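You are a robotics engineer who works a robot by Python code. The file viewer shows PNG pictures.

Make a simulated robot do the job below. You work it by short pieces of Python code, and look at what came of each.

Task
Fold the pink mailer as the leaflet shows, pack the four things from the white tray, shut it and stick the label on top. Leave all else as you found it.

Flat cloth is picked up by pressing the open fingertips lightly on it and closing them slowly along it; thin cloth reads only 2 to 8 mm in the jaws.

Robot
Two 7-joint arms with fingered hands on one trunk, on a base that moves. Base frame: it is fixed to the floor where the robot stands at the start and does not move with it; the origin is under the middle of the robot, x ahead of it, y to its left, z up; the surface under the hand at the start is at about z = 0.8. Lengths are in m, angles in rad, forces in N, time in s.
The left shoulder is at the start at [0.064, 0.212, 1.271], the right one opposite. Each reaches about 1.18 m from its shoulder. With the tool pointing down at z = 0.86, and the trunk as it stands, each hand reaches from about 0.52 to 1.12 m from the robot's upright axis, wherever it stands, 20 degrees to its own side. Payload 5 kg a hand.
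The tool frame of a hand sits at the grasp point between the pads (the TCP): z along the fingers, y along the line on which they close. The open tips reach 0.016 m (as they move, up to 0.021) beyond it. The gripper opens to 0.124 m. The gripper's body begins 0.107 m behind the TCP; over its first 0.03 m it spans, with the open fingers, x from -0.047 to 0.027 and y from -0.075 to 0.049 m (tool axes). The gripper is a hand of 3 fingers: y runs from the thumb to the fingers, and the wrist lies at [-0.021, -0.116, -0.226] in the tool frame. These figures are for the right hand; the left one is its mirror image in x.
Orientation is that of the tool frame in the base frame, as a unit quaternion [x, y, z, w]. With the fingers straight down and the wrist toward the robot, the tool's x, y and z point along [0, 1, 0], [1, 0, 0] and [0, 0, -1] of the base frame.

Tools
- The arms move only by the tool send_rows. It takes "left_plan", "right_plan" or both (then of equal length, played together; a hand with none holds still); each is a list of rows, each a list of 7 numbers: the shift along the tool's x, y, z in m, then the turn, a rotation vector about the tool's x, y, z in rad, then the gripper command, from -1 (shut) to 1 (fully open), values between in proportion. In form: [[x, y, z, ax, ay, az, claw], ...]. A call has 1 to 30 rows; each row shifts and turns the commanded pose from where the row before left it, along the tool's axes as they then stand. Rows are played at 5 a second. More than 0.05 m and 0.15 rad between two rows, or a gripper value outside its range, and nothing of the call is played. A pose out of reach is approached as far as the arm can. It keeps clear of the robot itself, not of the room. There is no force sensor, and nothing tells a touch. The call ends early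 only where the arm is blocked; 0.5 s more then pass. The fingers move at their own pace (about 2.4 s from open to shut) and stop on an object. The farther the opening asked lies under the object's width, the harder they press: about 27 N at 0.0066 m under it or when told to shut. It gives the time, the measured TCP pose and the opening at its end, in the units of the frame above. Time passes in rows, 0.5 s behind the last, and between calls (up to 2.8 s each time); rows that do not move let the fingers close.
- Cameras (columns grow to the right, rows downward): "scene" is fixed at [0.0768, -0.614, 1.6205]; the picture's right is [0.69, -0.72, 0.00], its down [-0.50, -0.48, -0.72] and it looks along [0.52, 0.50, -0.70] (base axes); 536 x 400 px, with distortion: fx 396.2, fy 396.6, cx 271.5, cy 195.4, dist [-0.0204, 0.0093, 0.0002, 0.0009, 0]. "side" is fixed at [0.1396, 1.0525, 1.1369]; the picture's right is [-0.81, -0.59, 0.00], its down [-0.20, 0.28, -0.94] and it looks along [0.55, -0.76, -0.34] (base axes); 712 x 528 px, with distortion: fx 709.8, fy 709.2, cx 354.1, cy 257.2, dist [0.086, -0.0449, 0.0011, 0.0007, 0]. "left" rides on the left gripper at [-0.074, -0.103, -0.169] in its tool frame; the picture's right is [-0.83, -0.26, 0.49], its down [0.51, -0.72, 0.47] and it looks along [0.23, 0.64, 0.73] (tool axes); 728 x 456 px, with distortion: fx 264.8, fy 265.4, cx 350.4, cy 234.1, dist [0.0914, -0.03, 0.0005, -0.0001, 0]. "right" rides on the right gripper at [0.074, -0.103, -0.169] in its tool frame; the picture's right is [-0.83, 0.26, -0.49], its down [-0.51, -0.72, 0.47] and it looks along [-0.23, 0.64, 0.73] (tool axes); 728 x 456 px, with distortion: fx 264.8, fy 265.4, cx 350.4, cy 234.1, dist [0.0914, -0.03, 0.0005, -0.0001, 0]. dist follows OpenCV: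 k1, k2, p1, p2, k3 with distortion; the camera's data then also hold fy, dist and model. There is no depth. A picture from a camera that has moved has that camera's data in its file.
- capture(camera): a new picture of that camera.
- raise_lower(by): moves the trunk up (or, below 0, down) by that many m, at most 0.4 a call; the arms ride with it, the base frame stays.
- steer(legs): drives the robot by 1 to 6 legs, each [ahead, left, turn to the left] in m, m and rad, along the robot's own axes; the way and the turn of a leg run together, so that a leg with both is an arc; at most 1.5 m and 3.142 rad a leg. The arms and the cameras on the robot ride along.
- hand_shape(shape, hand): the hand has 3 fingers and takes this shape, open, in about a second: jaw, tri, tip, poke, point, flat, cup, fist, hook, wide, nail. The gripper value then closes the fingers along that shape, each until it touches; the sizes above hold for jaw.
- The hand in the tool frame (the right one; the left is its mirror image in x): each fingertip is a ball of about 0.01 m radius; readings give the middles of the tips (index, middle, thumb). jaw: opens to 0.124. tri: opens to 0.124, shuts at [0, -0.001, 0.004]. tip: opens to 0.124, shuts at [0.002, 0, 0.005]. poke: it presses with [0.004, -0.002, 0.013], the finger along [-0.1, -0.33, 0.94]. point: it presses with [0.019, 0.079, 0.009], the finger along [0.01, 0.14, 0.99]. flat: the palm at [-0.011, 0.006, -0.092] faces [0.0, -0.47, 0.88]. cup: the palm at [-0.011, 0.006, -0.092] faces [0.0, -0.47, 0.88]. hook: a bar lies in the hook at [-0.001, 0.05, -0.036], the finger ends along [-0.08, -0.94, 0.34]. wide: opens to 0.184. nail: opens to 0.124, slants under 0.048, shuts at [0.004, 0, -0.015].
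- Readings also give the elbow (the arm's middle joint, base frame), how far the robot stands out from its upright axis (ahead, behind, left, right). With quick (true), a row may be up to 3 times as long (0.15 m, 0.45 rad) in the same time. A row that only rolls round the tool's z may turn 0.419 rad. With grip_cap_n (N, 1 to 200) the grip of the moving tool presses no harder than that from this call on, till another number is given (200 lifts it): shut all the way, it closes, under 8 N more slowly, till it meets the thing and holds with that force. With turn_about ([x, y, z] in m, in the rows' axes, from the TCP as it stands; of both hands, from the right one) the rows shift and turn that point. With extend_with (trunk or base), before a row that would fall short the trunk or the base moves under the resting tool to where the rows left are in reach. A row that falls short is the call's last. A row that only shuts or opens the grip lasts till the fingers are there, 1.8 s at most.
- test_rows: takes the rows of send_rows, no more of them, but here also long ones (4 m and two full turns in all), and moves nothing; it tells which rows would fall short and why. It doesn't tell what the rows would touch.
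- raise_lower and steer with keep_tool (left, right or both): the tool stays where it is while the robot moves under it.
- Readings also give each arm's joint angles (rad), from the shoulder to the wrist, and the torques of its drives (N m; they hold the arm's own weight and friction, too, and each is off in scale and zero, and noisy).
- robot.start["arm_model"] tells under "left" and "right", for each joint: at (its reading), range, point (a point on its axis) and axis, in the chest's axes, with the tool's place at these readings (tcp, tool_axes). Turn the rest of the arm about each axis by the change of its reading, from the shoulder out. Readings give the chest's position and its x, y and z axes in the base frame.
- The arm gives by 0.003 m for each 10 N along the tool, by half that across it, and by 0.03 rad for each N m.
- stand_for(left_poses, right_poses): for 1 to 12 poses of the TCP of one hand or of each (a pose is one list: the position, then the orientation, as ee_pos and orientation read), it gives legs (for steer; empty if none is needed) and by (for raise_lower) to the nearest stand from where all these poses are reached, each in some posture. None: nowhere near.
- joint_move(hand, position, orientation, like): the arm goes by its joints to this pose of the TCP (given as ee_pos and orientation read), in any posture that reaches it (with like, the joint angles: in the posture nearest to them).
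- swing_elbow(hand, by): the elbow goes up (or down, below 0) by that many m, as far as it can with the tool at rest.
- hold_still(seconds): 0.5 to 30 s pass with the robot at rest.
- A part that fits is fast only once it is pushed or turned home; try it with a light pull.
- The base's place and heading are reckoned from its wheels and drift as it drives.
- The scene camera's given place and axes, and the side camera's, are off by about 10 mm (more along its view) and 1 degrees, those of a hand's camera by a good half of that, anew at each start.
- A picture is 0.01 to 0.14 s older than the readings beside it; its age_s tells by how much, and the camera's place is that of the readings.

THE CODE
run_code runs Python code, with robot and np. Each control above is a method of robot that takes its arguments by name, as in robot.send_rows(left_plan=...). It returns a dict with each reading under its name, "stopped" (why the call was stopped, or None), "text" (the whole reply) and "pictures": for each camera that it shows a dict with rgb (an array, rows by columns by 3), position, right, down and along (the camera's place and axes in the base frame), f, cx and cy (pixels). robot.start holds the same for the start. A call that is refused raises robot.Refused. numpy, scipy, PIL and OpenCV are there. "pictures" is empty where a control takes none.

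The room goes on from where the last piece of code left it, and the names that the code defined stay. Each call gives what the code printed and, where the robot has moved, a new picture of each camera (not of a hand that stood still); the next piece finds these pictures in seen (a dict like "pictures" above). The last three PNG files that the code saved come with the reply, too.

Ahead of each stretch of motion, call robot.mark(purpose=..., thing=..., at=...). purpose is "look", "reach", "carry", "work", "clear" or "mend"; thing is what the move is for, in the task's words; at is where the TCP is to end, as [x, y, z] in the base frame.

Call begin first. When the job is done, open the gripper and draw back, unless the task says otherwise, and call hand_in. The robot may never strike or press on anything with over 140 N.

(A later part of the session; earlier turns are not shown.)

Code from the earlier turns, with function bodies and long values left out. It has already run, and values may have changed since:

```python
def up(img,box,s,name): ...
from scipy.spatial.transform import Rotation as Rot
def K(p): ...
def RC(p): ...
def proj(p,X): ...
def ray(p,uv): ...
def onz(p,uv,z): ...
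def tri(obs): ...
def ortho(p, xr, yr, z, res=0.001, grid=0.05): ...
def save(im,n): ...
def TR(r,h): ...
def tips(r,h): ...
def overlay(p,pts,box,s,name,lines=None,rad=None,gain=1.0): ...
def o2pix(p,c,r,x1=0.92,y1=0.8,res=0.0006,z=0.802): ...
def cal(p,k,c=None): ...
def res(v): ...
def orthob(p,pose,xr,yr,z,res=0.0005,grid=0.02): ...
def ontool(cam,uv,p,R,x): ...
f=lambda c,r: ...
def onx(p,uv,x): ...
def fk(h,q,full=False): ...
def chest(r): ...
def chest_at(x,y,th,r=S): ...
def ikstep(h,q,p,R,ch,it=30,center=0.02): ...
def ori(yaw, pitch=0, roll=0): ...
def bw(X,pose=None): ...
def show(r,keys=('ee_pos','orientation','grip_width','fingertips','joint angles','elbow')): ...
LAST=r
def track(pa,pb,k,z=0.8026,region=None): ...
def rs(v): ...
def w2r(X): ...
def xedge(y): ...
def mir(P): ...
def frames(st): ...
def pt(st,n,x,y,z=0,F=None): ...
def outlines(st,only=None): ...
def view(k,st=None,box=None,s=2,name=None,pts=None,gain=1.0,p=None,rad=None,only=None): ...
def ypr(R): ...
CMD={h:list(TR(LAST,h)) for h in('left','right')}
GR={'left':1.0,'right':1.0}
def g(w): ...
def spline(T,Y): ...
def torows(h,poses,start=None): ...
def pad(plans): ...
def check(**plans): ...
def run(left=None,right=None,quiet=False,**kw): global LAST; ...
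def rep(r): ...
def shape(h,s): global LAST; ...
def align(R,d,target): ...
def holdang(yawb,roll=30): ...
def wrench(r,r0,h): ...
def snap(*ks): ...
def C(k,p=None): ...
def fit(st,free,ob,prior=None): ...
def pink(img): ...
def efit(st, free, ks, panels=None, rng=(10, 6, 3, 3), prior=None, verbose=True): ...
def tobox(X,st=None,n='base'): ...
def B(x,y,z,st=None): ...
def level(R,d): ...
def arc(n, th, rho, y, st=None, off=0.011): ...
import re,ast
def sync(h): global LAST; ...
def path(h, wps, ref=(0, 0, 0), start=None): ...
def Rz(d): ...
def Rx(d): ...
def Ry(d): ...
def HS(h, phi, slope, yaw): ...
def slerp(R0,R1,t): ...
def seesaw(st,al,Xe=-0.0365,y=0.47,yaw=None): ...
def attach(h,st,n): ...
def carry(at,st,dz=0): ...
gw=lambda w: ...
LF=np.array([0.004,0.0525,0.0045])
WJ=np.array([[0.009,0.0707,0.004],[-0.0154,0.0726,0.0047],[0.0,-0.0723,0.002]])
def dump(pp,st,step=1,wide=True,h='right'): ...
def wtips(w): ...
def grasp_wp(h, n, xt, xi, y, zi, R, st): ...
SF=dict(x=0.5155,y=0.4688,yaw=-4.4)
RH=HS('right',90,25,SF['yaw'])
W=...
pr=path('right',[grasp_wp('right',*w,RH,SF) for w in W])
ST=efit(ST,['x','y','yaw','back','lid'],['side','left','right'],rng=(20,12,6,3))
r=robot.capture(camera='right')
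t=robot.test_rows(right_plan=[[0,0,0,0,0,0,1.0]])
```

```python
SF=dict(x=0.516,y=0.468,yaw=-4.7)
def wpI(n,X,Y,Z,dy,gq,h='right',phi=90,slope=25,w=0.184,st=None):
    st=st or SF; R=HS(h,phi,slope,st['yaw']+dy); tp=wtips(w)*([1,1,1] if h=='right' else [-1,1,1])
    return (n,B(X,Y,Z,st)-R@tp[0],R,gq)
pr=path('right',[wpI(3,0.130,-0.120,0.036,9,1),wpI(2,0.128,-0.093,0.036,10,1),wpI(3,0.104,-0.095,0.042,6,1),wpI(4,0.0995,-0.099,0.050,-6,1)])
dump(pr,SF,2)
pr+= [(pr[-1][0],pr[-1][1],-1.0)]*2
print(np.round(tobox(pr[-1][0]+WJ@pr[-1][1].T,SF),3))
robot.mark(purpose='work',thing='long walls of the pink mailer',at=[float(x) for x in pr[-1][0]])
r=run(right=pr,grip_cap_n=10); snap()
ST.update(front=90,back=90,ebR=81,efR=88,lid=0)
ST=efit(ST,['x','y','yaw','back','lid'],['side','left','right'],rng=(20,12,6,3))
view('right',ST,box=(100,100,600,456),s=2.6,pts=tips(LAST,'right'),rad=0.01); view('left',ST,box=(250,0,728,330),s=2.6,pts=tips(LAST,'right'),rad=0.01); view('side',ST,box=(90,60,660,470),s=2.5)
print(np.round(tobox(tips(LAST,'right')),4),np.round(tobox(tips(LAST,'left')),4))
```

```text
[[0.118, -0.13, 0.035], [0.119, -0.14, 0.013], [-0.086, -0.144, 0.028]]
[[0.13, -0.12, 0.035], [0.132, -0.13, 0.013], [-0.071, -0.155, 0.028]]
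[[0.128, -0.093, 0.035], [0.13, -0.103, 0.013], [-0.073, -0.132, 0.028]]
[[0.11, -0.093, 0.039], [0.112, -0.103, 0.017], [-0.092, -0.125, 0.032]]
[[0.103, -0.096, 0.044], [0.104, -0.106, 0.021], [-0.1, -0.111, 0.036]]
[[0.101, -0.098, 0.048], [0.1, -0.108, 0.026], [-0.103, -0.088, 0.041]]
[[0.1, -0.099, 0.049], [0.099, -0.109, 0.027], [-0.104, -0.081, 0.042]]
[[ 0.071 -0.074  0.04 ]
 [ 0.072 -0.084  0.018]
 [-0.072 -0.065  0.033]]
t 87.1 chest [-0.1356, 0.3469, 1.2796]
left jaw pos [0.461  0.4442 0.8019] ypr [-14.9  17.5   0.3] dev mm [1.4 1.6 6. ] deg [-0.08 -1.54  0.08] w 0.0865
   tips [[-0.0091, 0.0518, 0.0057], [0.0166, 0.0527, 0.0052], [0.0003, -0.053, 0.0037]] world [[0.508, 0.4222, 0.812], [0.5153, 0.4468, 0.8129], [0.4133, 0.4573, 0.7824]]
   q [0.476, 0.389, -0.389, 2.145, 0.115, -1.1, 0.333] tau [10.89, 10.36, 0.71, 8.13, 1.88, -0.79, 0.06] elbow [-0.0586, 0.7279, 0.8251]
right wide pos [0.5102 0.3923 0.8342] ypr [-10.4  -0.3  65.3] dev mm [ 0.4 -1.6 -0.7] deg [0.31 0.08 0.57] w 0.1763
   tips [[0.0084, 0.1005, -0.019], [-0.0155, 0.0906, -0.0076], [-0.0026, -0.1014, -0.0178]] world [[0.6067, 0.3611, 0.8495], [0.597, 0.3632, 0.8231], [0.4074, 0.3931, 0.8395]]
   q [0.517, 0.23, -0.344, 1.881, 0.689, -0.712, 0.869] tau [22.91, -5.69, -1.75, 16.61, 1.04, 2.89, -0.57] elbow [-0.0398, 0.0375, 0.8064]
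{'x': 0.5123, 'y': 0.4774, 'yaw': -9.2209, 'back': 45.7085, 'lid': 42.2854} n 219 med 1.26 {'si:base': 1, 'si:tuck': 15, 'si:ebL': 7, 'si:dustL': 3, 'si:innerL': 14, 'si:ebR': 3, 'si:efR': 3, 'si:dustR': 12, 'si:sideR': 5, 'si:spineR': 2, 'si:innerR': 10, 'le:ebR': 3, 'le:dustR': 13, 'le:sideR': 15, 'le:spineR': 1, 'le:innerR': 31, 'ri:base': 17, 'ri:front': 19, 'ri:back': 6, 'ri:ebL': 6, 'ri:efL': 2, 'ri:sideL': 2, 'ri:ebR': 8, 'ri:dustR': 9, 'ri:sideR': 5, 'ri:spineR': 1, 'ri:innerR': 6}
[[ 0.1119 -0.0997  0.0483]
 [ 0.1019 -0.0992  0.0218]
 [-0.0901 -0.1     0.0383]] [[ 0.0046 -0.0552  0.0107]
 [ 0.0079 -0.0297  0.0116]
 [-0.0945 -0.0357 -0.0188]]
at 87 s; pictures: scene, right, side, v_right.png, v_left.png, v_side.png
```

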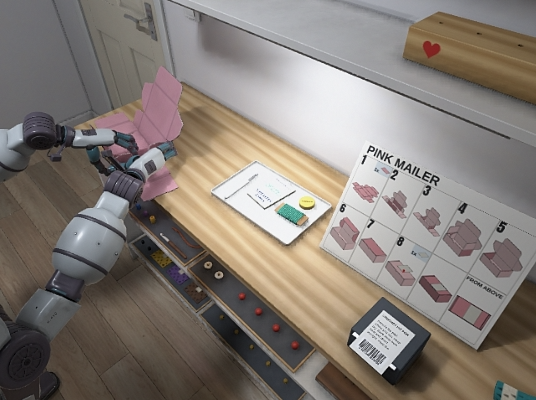

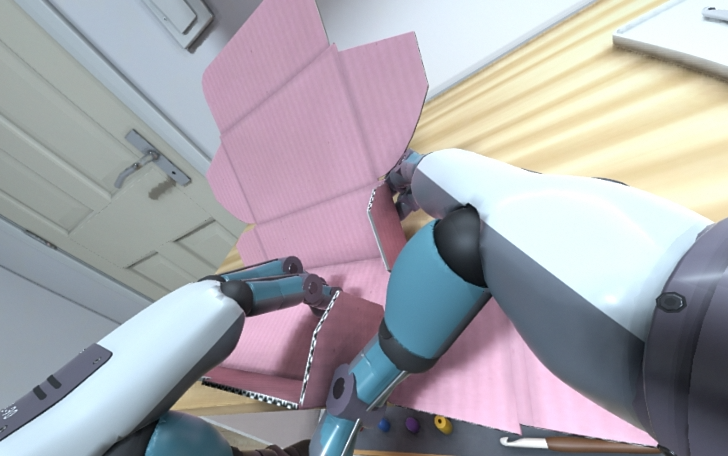

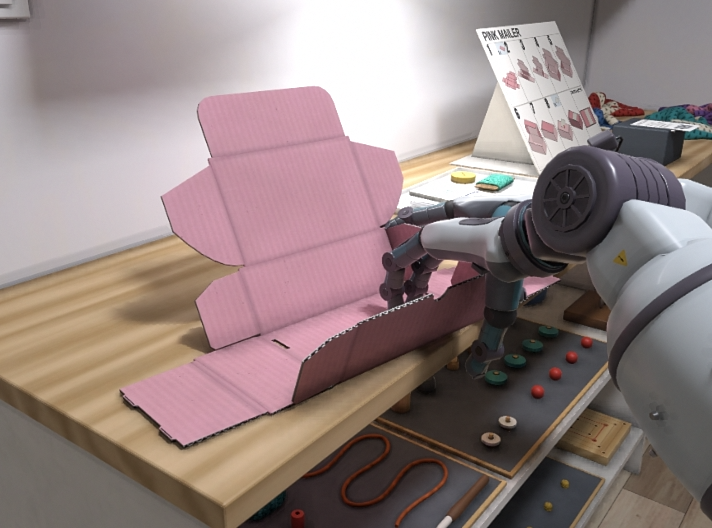

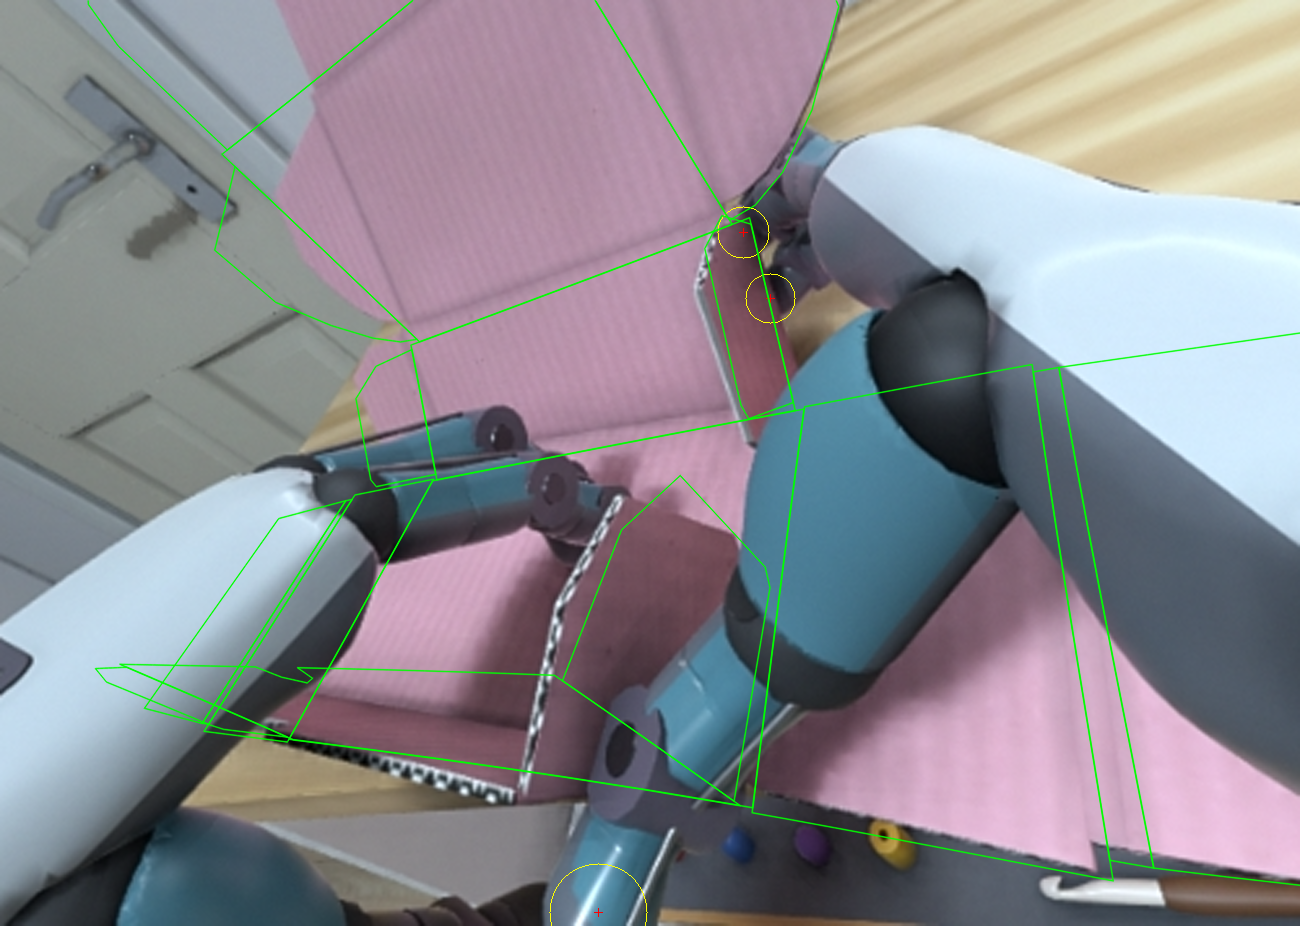

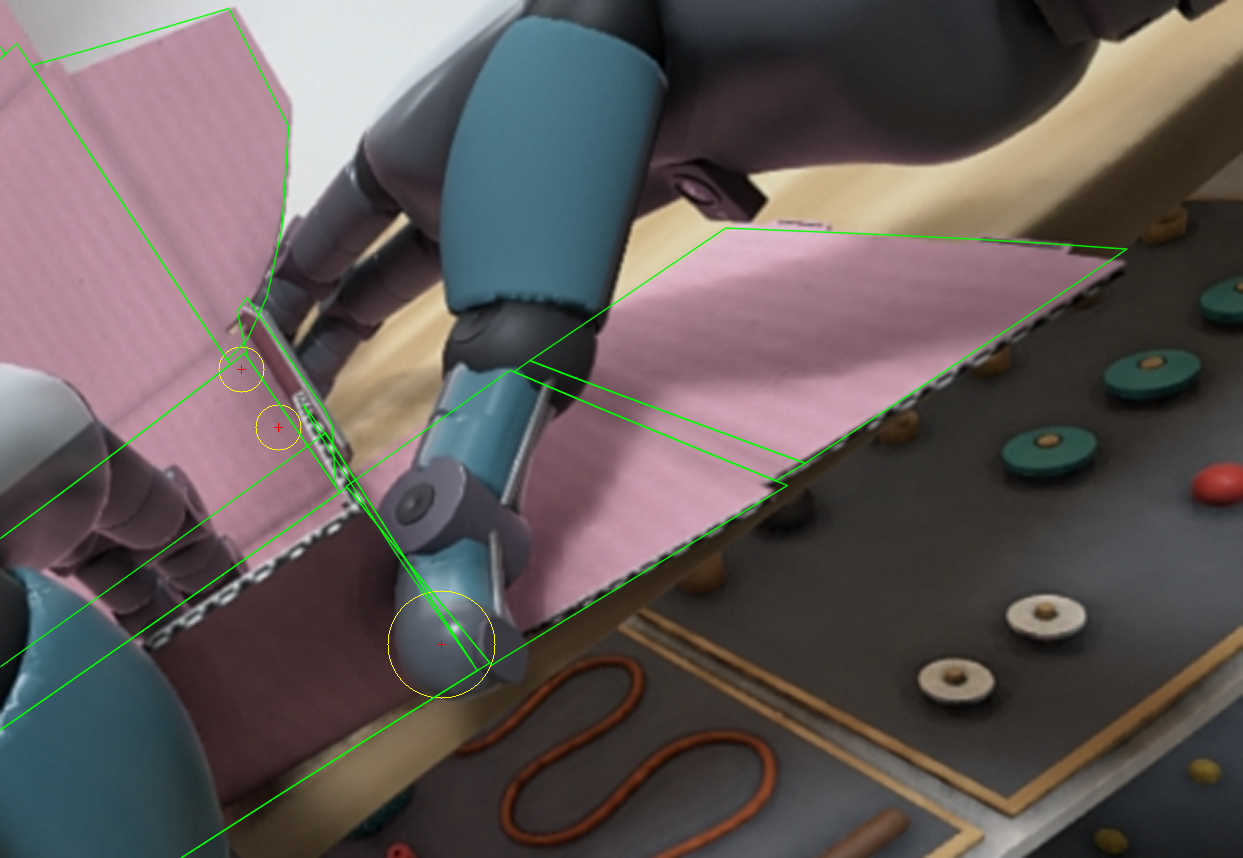

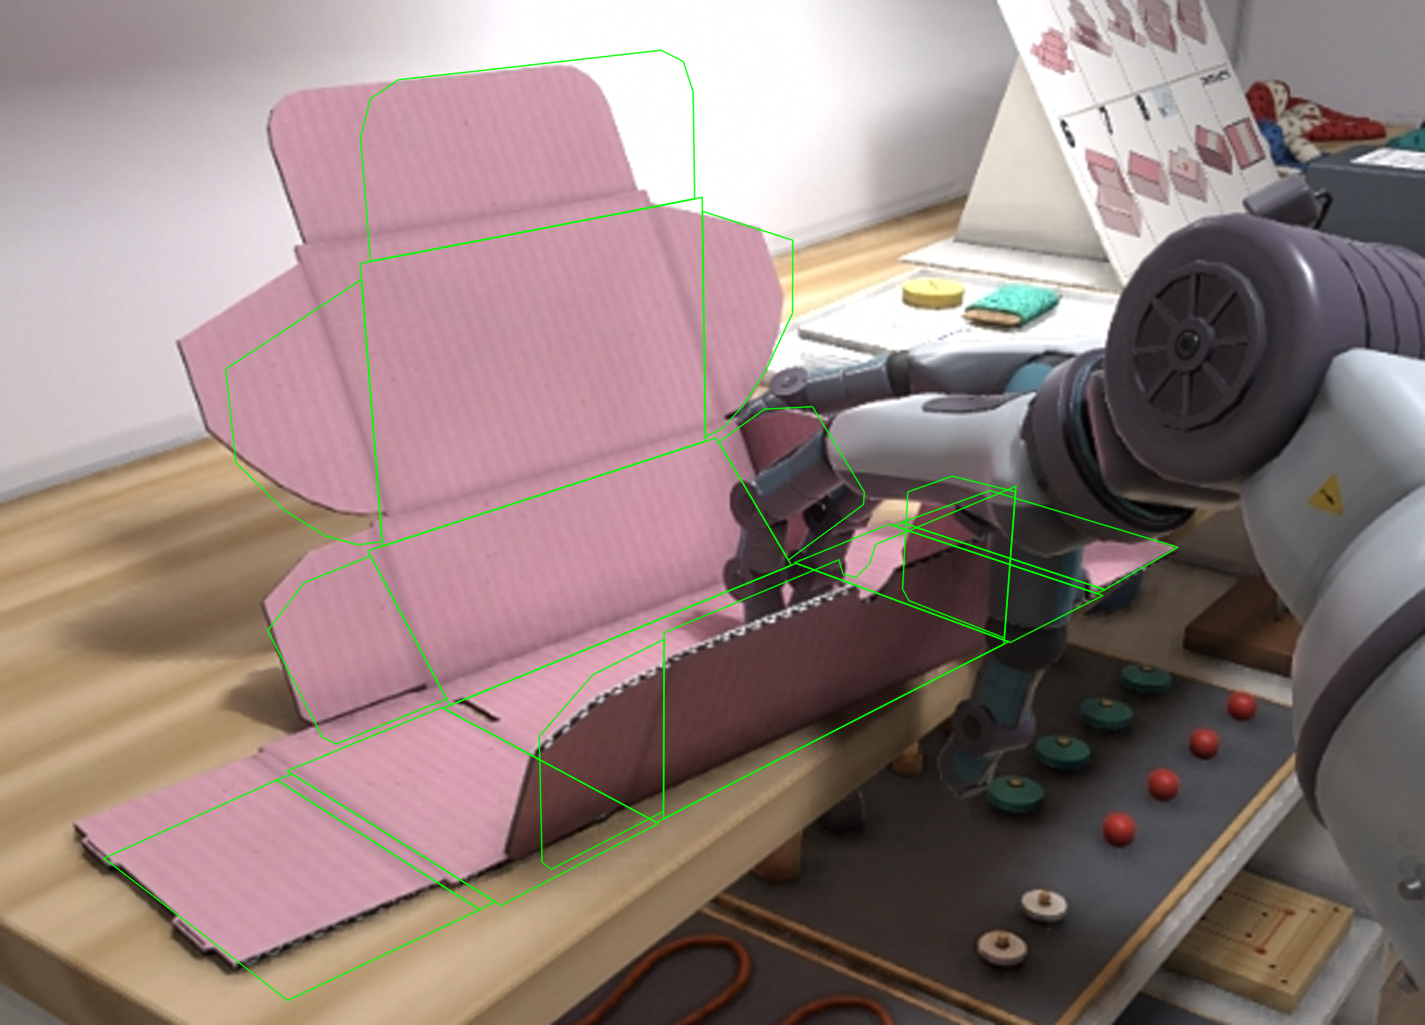

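```python
def nowtips(h):
    t=robot.test_rows(**{h+'_plan':[[0,0,0,0,0,0,GR[h]]]})['text']
    return np.array(ast.literal_eval(re.search(h+r' fingertips at the last pose[^:]*: (\[\[.*?\]\])',t).group(1)))
tp=nowtips('right'); print(tp,np.round((tp-CMD['right'][0])@CMD['right'][1],4))
snap()
ST.update(x=0.522,y=0.476,yaw=-14,back=62,lid=0,front=75,ebR=85,efR=88)
ST=efit(ST,['x','y','yaw','back'],['side','left','right'],rng=(25,20,12,6,3))
view('right',ST,box=(100,0,700,456),s=2.3,pts=tp,rad=0.01); view('left',ST,box=(250,0,728,330),s=2.6,pts=tp,rad=0.01); view('side',ST,box=(90,60,660,470),s=2.5)
print(np.round(tobox(tp),4))
```

```text
[[0.606 0.362 0.85 ]
 [0.596 0.363 0.824]
 [0.408 0.396 0.839]] [[ 0.008   0.1004 -0.0186]
 [-0.0159  0.0904 -0.0084]
 [-0.0034 -0.1005 -0.017 ]]
{'x': 0.523, 'y': 0.4766, 'yaw': -12.3786, 'back': 60.628} n 484 med 0.89 {'si:base': 7, 'si:front': 6, 'si:lid': 3, 'si:tuck': 45, 'si:ebL': 16, 'si:dustL': 20, 'si:sideL': 9, 'si:spineL': 2, 'si:innerL': 40, 'si:ebR': 6, 'si:efR': 6, 'si:dustR': 26, 'si:sideR': 5, 'si:spineR': 4, 'si:innerR': 12, 'le:base': 4, 'le:front': 4, 'le:back': 1, 'le:lid': 3, 'le:tuck': 31, 'le:dustL': 3, 'le:sideL': 2, 'le:innerL': 4, 'le:ebR': 11, 'le:efR': 1, 'le:dustR': 23, 'le:sideR': 15, 'le:spineR': 1, 'le:innerR': 36, 'ri:back': 6, 'ri:lid': 4, 'ri:tuck': 33, 'ri:ebL': 15, 'ri:dustL': 29, 'ri:ebR': 7, 'ri:dustR': 27, 'ri:sideR': 11, 'ri:innerR': 6}
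[[ 0.1057 -0.0941  0.0487]
 [ 0.0957 -0.0953  0.0227]
 [-0.095  -0.1033  0.0377]]
at 87 s; pictures: scene, side, v_right.png, v_left.png, v_side.png
```

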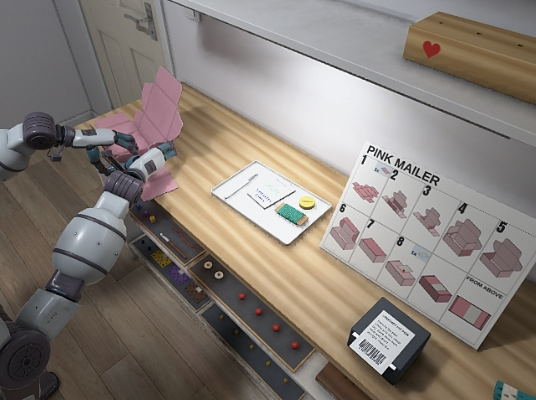

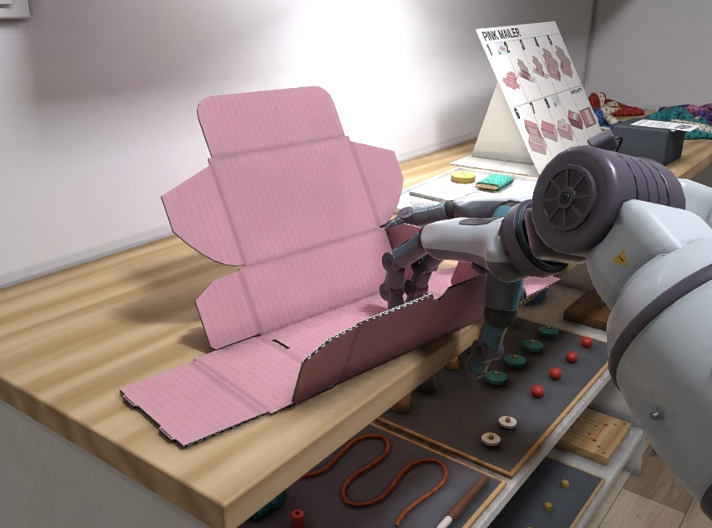

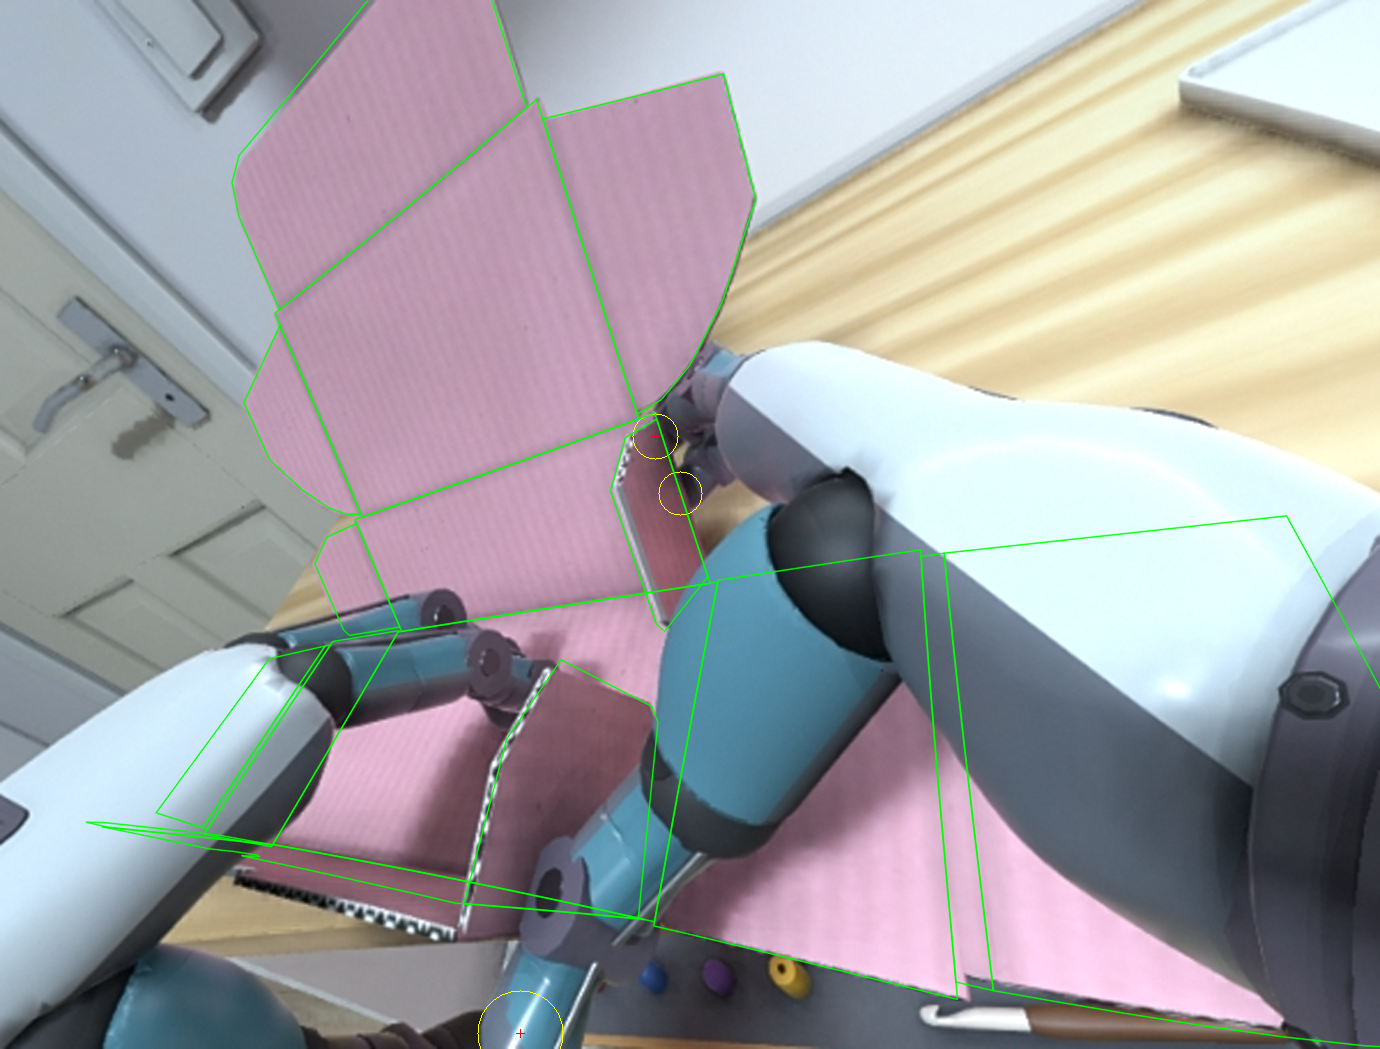

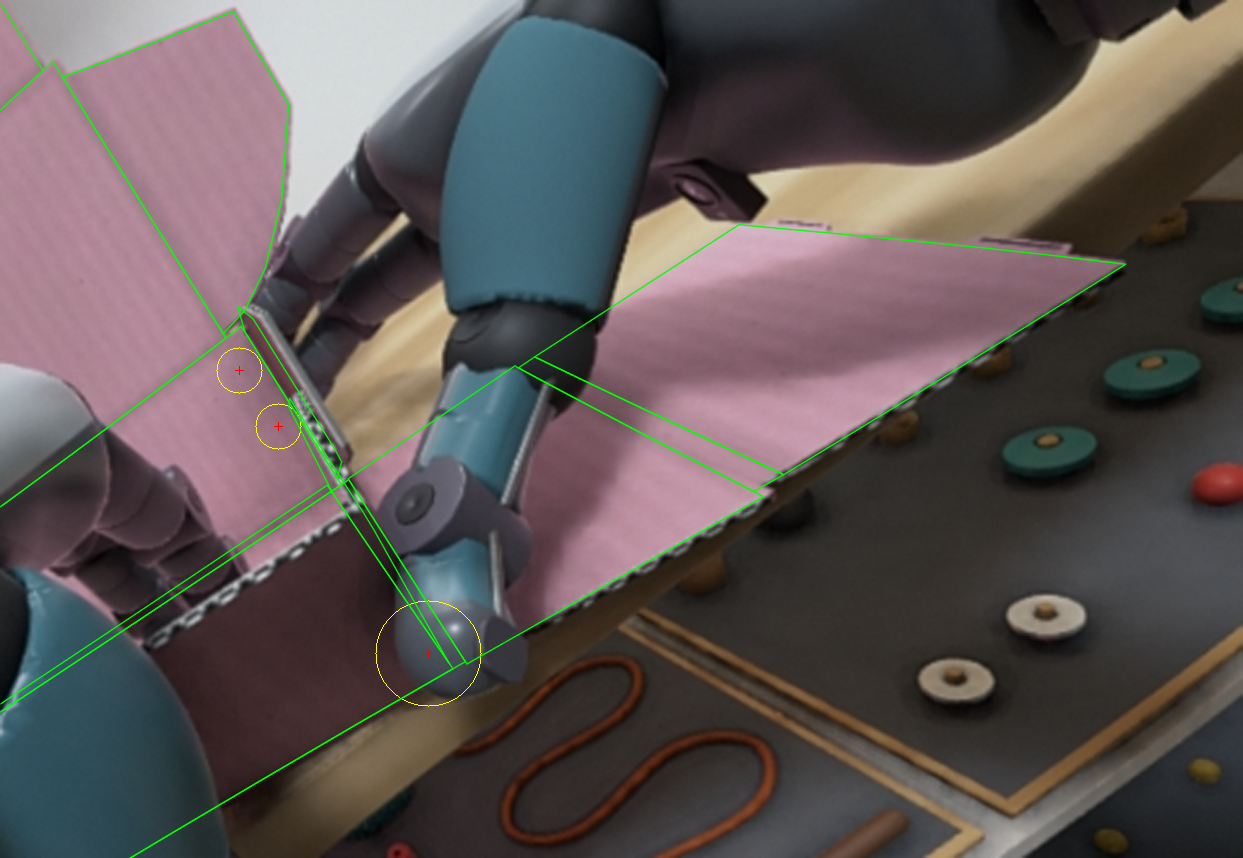

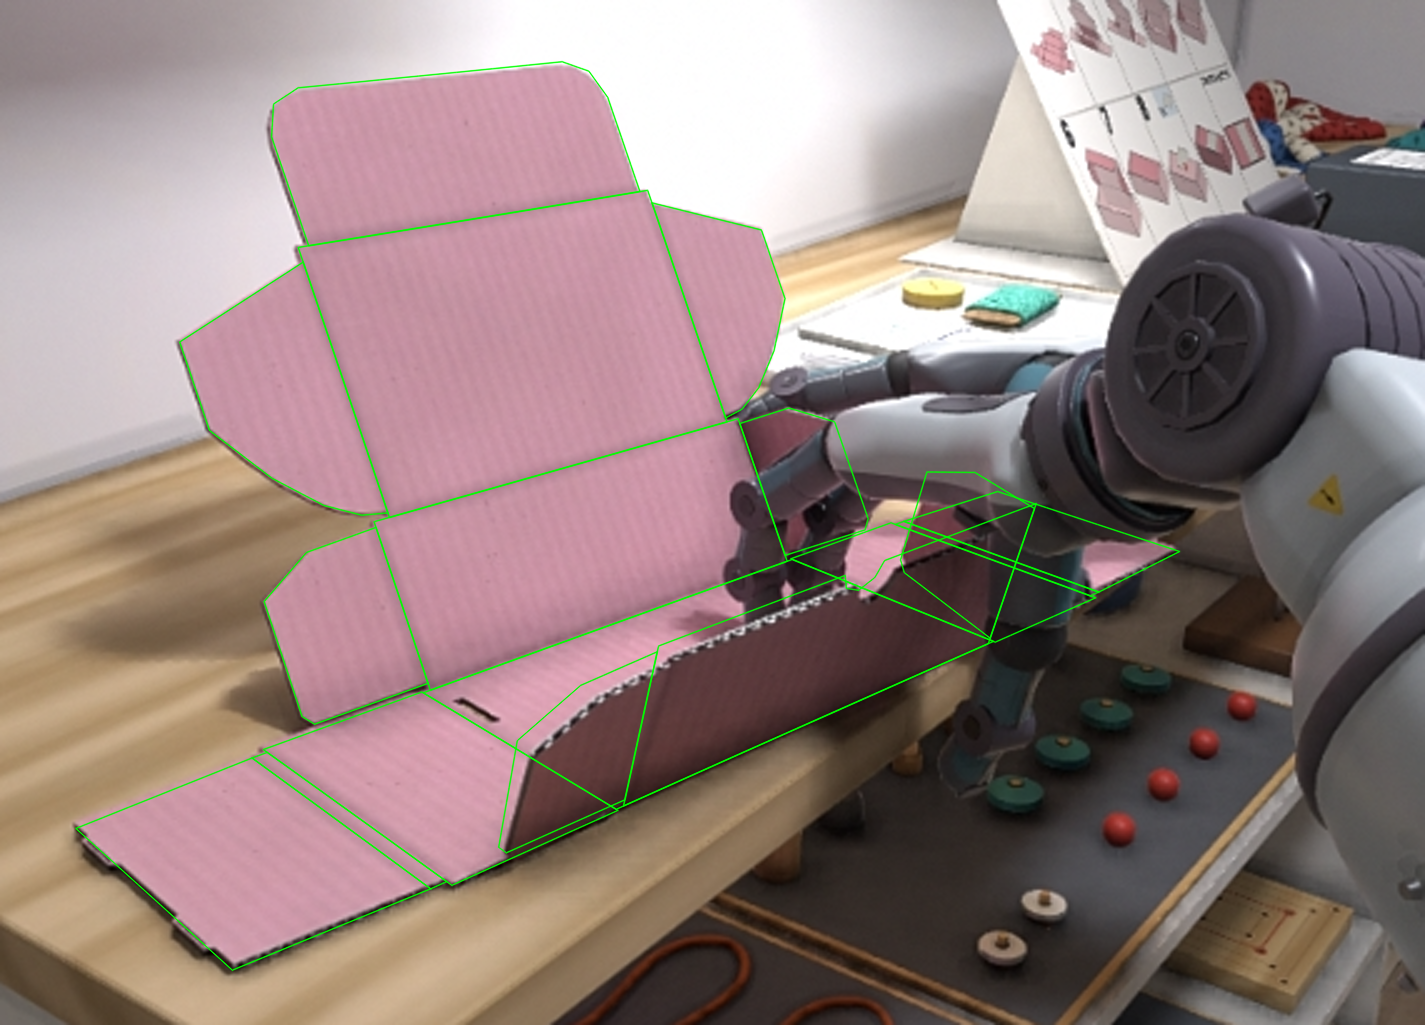

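```python
def torows(h,poses,start=None):
    p,R=start or CMD[h]; rows=[]
    for p2,R2,gq in poses:
        v=np.r_[R.T@(p2-p),Rot.from_matrix(R.T@R2).as_rotvec()]; v[np.abs(v)<1e-7]=0
        rows.append([float(x) for x in v]+[float(gq)]); p,R=p2,R2
    return rows
def setgrip(pp,gs):
    return [(p,R,float(gs[min(i,len(gs)-1)])) for i,(p,R,_) in enumerate(pp)]
SF=dict(x=0.523,y=0.4766,yaw=-12.4)
GR['right']=1.0
pr=path('right',[wpI(4,0.083,-0.097,0.048,0,1),wpI(3,0.077,-0.090,0.046,-5,1,w=0.163),wpI(4,0.0745,-0.079,0.044,-9,1,w=0.138)])
pr=setgrip(pr,[1,1,1,1]+[gw(w) for w in(0.177,0.17,0.163,0.156,0.149,0.143,0.138)])
dump(pr,SF)
robot.mark(purpose='mend',thing='long walls of the pink mailer',at=[float(x) for x in pr[-1][0]])
r=run(right=pr); snap()
ST.update(front=85,back=86)
ST=efit(ST,['x','y','yaw','back'],['side','left','right'],rng=(25,20,12,6,3))
view('right',ST,box=(100,0,700,456),s=2.3,pts=tips(LAST,'right'),rad=0.01); view('left',ST,box=(250,0,728,400),s=2.6,pts=tips(LAST,'right'),rad=0.01)
print(np.round(tobox(tips(LAST,'right')),4),np.round(tobox(tips(LAST,'left')),4))
```

```text
[[0.102, -0.095, 0.049], [0.102, -0.105, 0.027], [-0.103, -0.104, 0.042]]
[[0.094, -0.096, 0.048], [0.094, -0.106, 0.026], [-0.111, -0.103, 0.041]]
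[[0.086, -0.097, 0.048], [0.087, -0.107, 0.025], [-0.118, -0.102, 0.04]]
[[0.083, -0.097, 0.047], [0.083, -0.107, 0.025], [-0.121, -0.1, 0.04]]
[[0.08, -0.094, 0.046], [0.08, -0.104, 0.024], [-0.117, -0.093, 0.039]]
[[0.078, -0.092, 0.046], [0.078, -0.102, 0.023], [-0.112, -0.085, 0.039]]
[[0.077, -0.09, 0.045], [0.077, -0.1, 0.023], [-0.106, -0.078, 0.038]]
[[0.076, -0.087, 0.045], [0.076, -0.097, 0.022], [-0.099, -0.072, 0.037]]
[[0.076, -0.084, 0.044], [0.076, -0.094, 0.022], [-0.092, -0.067, 0.037]]
[[0.075, -0.081, 0.044], [0.075, -0.091, 0.021], [-0.086, -0.062, 0.036]]
[[0.075, -0.079, 0.043], [0.074, -0.089, 0.021], [-0.082, -0.06, 0.036]]
t 89.8 chest [-0.1355, 0.347, 1.2792]
left jaw pos [0.4613 0.4449 0.8023] ypr [-15.   17.5   0.3] dev mm [1.7 2.3 6.4] deg [-0.07 -1.56 -0.01] w 0.0874
   tips [[-0.0091, 0.0518, 0.0057], [0.0161, 0.0536, 0.0052], [0.0003, -0.053, 0.0037]] world [[0.5083, 0.4228, 0.8124], [0.5163, 0.4468, 0.8136], [0.4137, 0.4581, 0.7828]]
   q [0.478, 0.391, -0.389, 2.145, 0.119, -1.101, 0.333] tau [10.8, 11.83, 1.8, 8.74, 1.75, -1.24, -0.02] elbow [-0.0576, 0.7283, 0.8235]
right wide pos [0.5041 0.406  0.8372] ypr [-20.9   0.2  65.3] dev mm [-0.7 -2.2  0.6] deg [ 0.25 -0.17  0.36] w 0.1816
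   tips [[0.0076, 0.0968, -0.0172], [-0.0163, 0.0992, -0.0171], [-0.0012, -0.1005, -0.0176]] world [[0.59, 0.3596, 0.8514], [0.5887, 0.3495, 0.8297], [0.4044, 0.4267, 0.8433]]
   q [0.473, 0.204, -0.422, 1.95, 0.248, -0.672, 1.271] tau [18.26, -8.58, -2.84, 14.95, 0.22, 2.61, -0.88] elbow [-0.0622, 0.0533, 0.8016]
{'x': 0.5356, 'y': 0.4839, 'yaw': -23.6112, 'back': 66.306} n 436 med 0.74 {'si:base': 5, 'si:front': 8, 'si:lid': 3, 'si:tuck': 46, 'si:ebL': 16, 'si:dustL': 22, 'si:sideL': 7, 'si:spineL': 2, 'si:innerL': 38, 'si:ebR': 6, 'si:efR': 5, 'si:dustR': 24, 'si:sideR': 5, 'si:spineR': 1, 'si:innerR': 21, 'le:base': 2, 'le:front': 2, 'le:back': 1, 'le:tuck': 5, 'le:ebL': 2, 'le:ebR': 1, 'le:dustR': 9, 'le:sideR': 13, 'le:spineR': 2, 'le:innerR': 28, 'ri:base': 15, 'ri:front': 14, 'ri:back': 7, 'ri:lid': 3, 'ri:tuck': 31, 'ri:ebL': 15, 'ri:dustL': 29, 'ri:ebR': 7, 'ri:dustR': 26, 'ri:sideR': 9, 'ri:innerR': 6}
[[ 0.0996 -0.0921  0.0502]
 [ 0.1025 -0.1019  0.0284]
 [-0.0973 -0.105   0.0421]] [[-0.0005 -0.0669  0.0112]
 [-0.0027 -0.0418  0.0123]
 [-0.1014 -0.0725 -0.0184]]
at 90 s; pictures: scene, right, side, v_right.png, v_left.png
```

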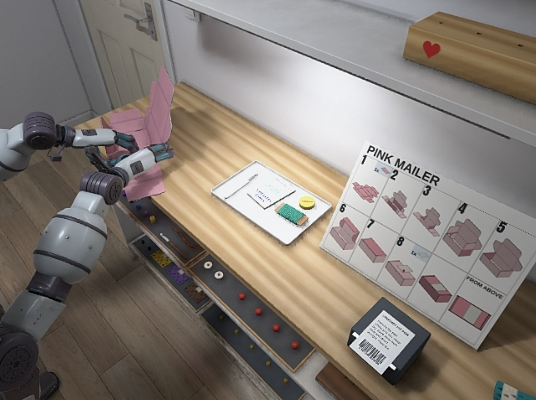

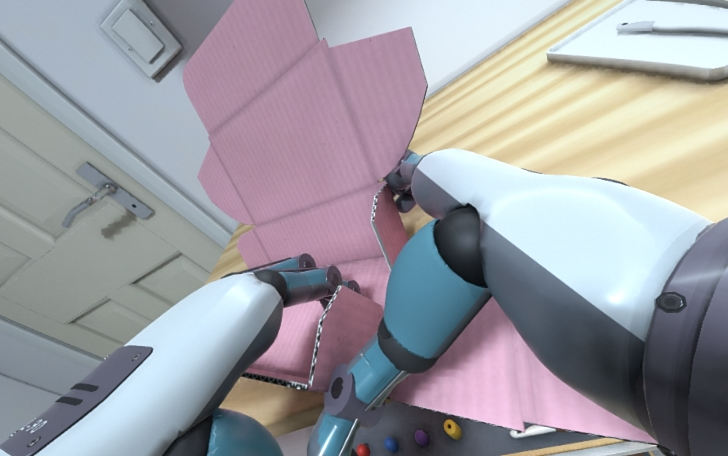

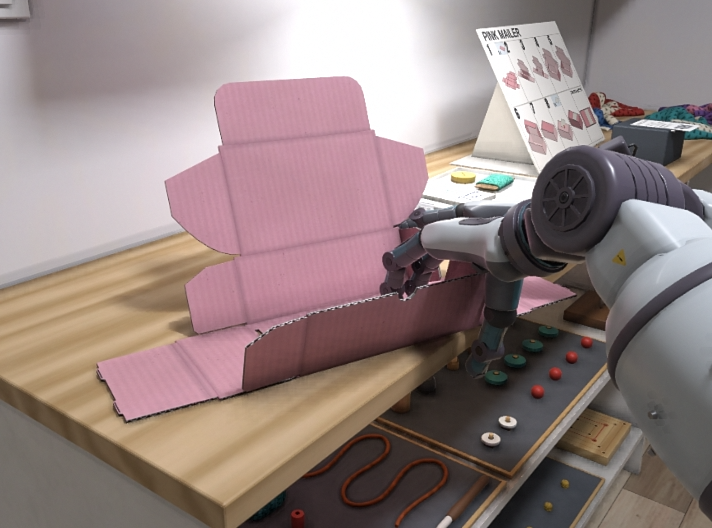

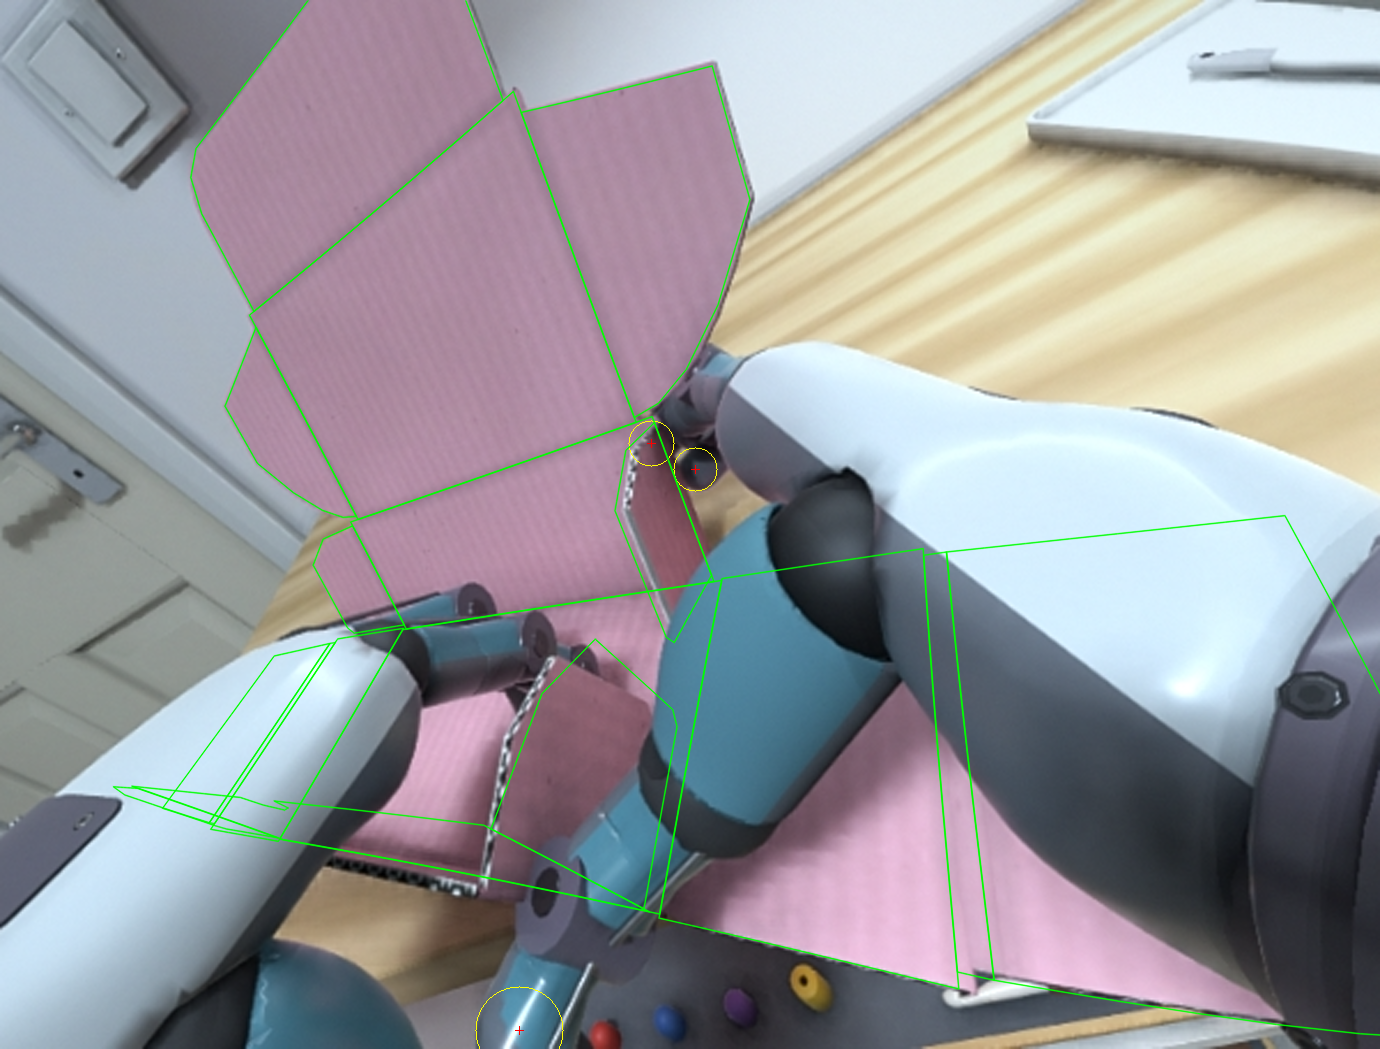

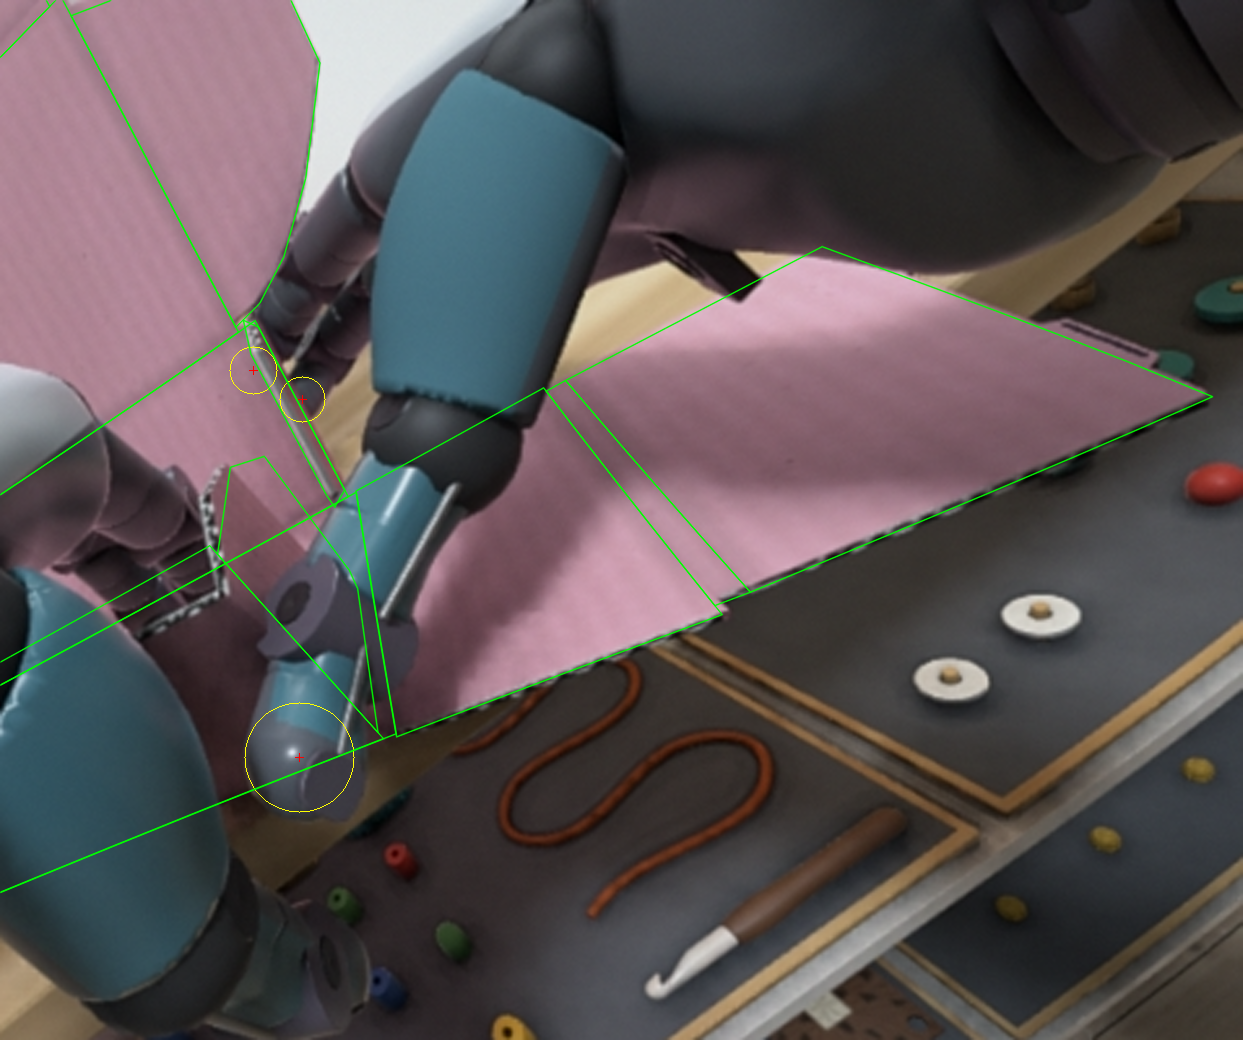

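```python
SF=dict(x=0.5356,y=0.4839,yaw=-23.6)
GR['right']=1.0
pr=path('right',[wpI(3,0.100,-0.096,0.049,8,1),wpI(4,0.076,-0.095,0.050,7,1)])
pL=CMD['left'][0]+CMD['left'][1]@LF
pl=path('left',[(7,pL,Rz(-18)@CMD['left'][1])],LF)
dump(pr,SF,2)
robot.mark(purpose='mend',thing='long walls of the pink mailer',at=[float(x) for x in pr[-1][0]])
r=run(right=pr,left=pl); snap()
ST.update(front=66,back=84)
ST=efit(ST,['x','y','yaw','back'],['side','left','right'],rng=(25,20,12,6,3))
view('right',ST,box=(100,0,700,456),s=2.3,pts=tips(LAST,'right'),rad=0.01); view('left',ST,box=(250,0,728,400),s=2.6,pts=tips(LAST,'right'),rad=0.01)
print(np.round(tobox(tips(LAST,'right')),4),np.round(tobox(tips(LAST,'left')),4))
```

```text
[[0.104, -0.093, 0.05], [0.105, -0.103, 0.028], [-0.1, -0.111, 0.043]]
[[0.1, -0.096, 0.048], [0.102, -0.106, 0.026], [-0.102, -0.128, 0.041]]
[[0.087, -0.096, 0.049], [0.089, -0.106, 0.026], [-0.115, -0.126, 0.041]]
[[0.076, -0.095, 0.049], [0.077, -0.105, 0.027], [-0.126, -0.123, 0.042]]
t 91.7 chest [-0.1353, 0.3471, 1.2799]
left jaw pos [0.4671 0.4596 0.8031] ypr [-32.7  17.5   0.6] dev mm [2.1 1.7 7.2] deg [-0.33 -1.54  0.25] w 0.0856
   tips [[-0.0091, 0.0518, 0.0057], [0.0161, 0.051, 0.0051], [0.0003, -0.053, 0.0037]] world [[0.5051, 0.4242, 0.8131], [0.518, 0.4459, 0.8137], [0.4258, 0.4868, 0.7837]]
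   q [0.565, 0.602, -0.433, 2.079, 0.548, -0.93, 0.094] tau [12.15, 19.06, 5.43, 6.83, 0.86, -1.2, 0.04] elbow [-0.0247, 0.8196, 0.8761]
right wide pos [0.476  0.4084 0.8348] ypr [-16.5   0.4  65. ] dev mm [ 2.1 -0.6 -0.1] deg [-0.07 -0.14 -0.27] w 0.1838
   tips [[0.0089, 0.1009, -0.0203], [-0.0165, 0.1021, -0.0177], [-0.0004, -0.1034, -0.0194]] world [[0.5683, 0.3651, 0.8517], [0.567, 0.3567, 0.8276], [0.3719, 0.4214, 0.8424]]
   q [0.457, 0.271, -0.457, 1.986, 0.325, -0.658, 1.239] tau [16.61, -3.01, 0.02, 15.82, 0.53, 2.24, -0.88] elbow [-0.0693, 0.0242, 0.8049]
{'x': 0.5356, 'y': 0.4832, 'yaw': -23.624, 'back': 84.7707} n 426 med 0.76 {'si:base': 7, 'si:front': 8, 'si:back': 1, 'si:lid': 2, 'si:tuck': 47, 'si:ebL': 16, 'si:dustL': 25, 'si:sideL': 6, 'si:spineL': 2, 'si:innerL': 38, 'si:dustR': 28, 'si:sideR': 7, 'le:base': 12, 'le:front': 11, 'le:back': 1, 'le:ebR': 13, 'le:efR': 8, 'le:dustR': 17, 'le:sideR': 18, 'le:spineR': 4, 'le:innerR': 29, 'ri:front': 3, 'ri:back': 8, 'ri:lid': 5, 'ri:tuck': 24, 'ri:ebL': 10, 'ri:dustL': 28, 'ri:ebR': 9, 'ri:efR': 2, 'ri:dustR': 28, 'ri:sideR': 5, 'ri:innerR': 4}
[[ 0.0773 -0.095   0.0505]
 [ 0.0795 -0.1032  0.0264]
 [-0.1252 -0.1221  0.0411]] [[-0.0043 -0.0662  0.0119]
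 [-0.0012 -0.0412  0.0125]
 [-0.102  -0.0407 -0.0176]]
at 92 s; pictures: scene, right, left, side, v_right.png, v_left.png
```

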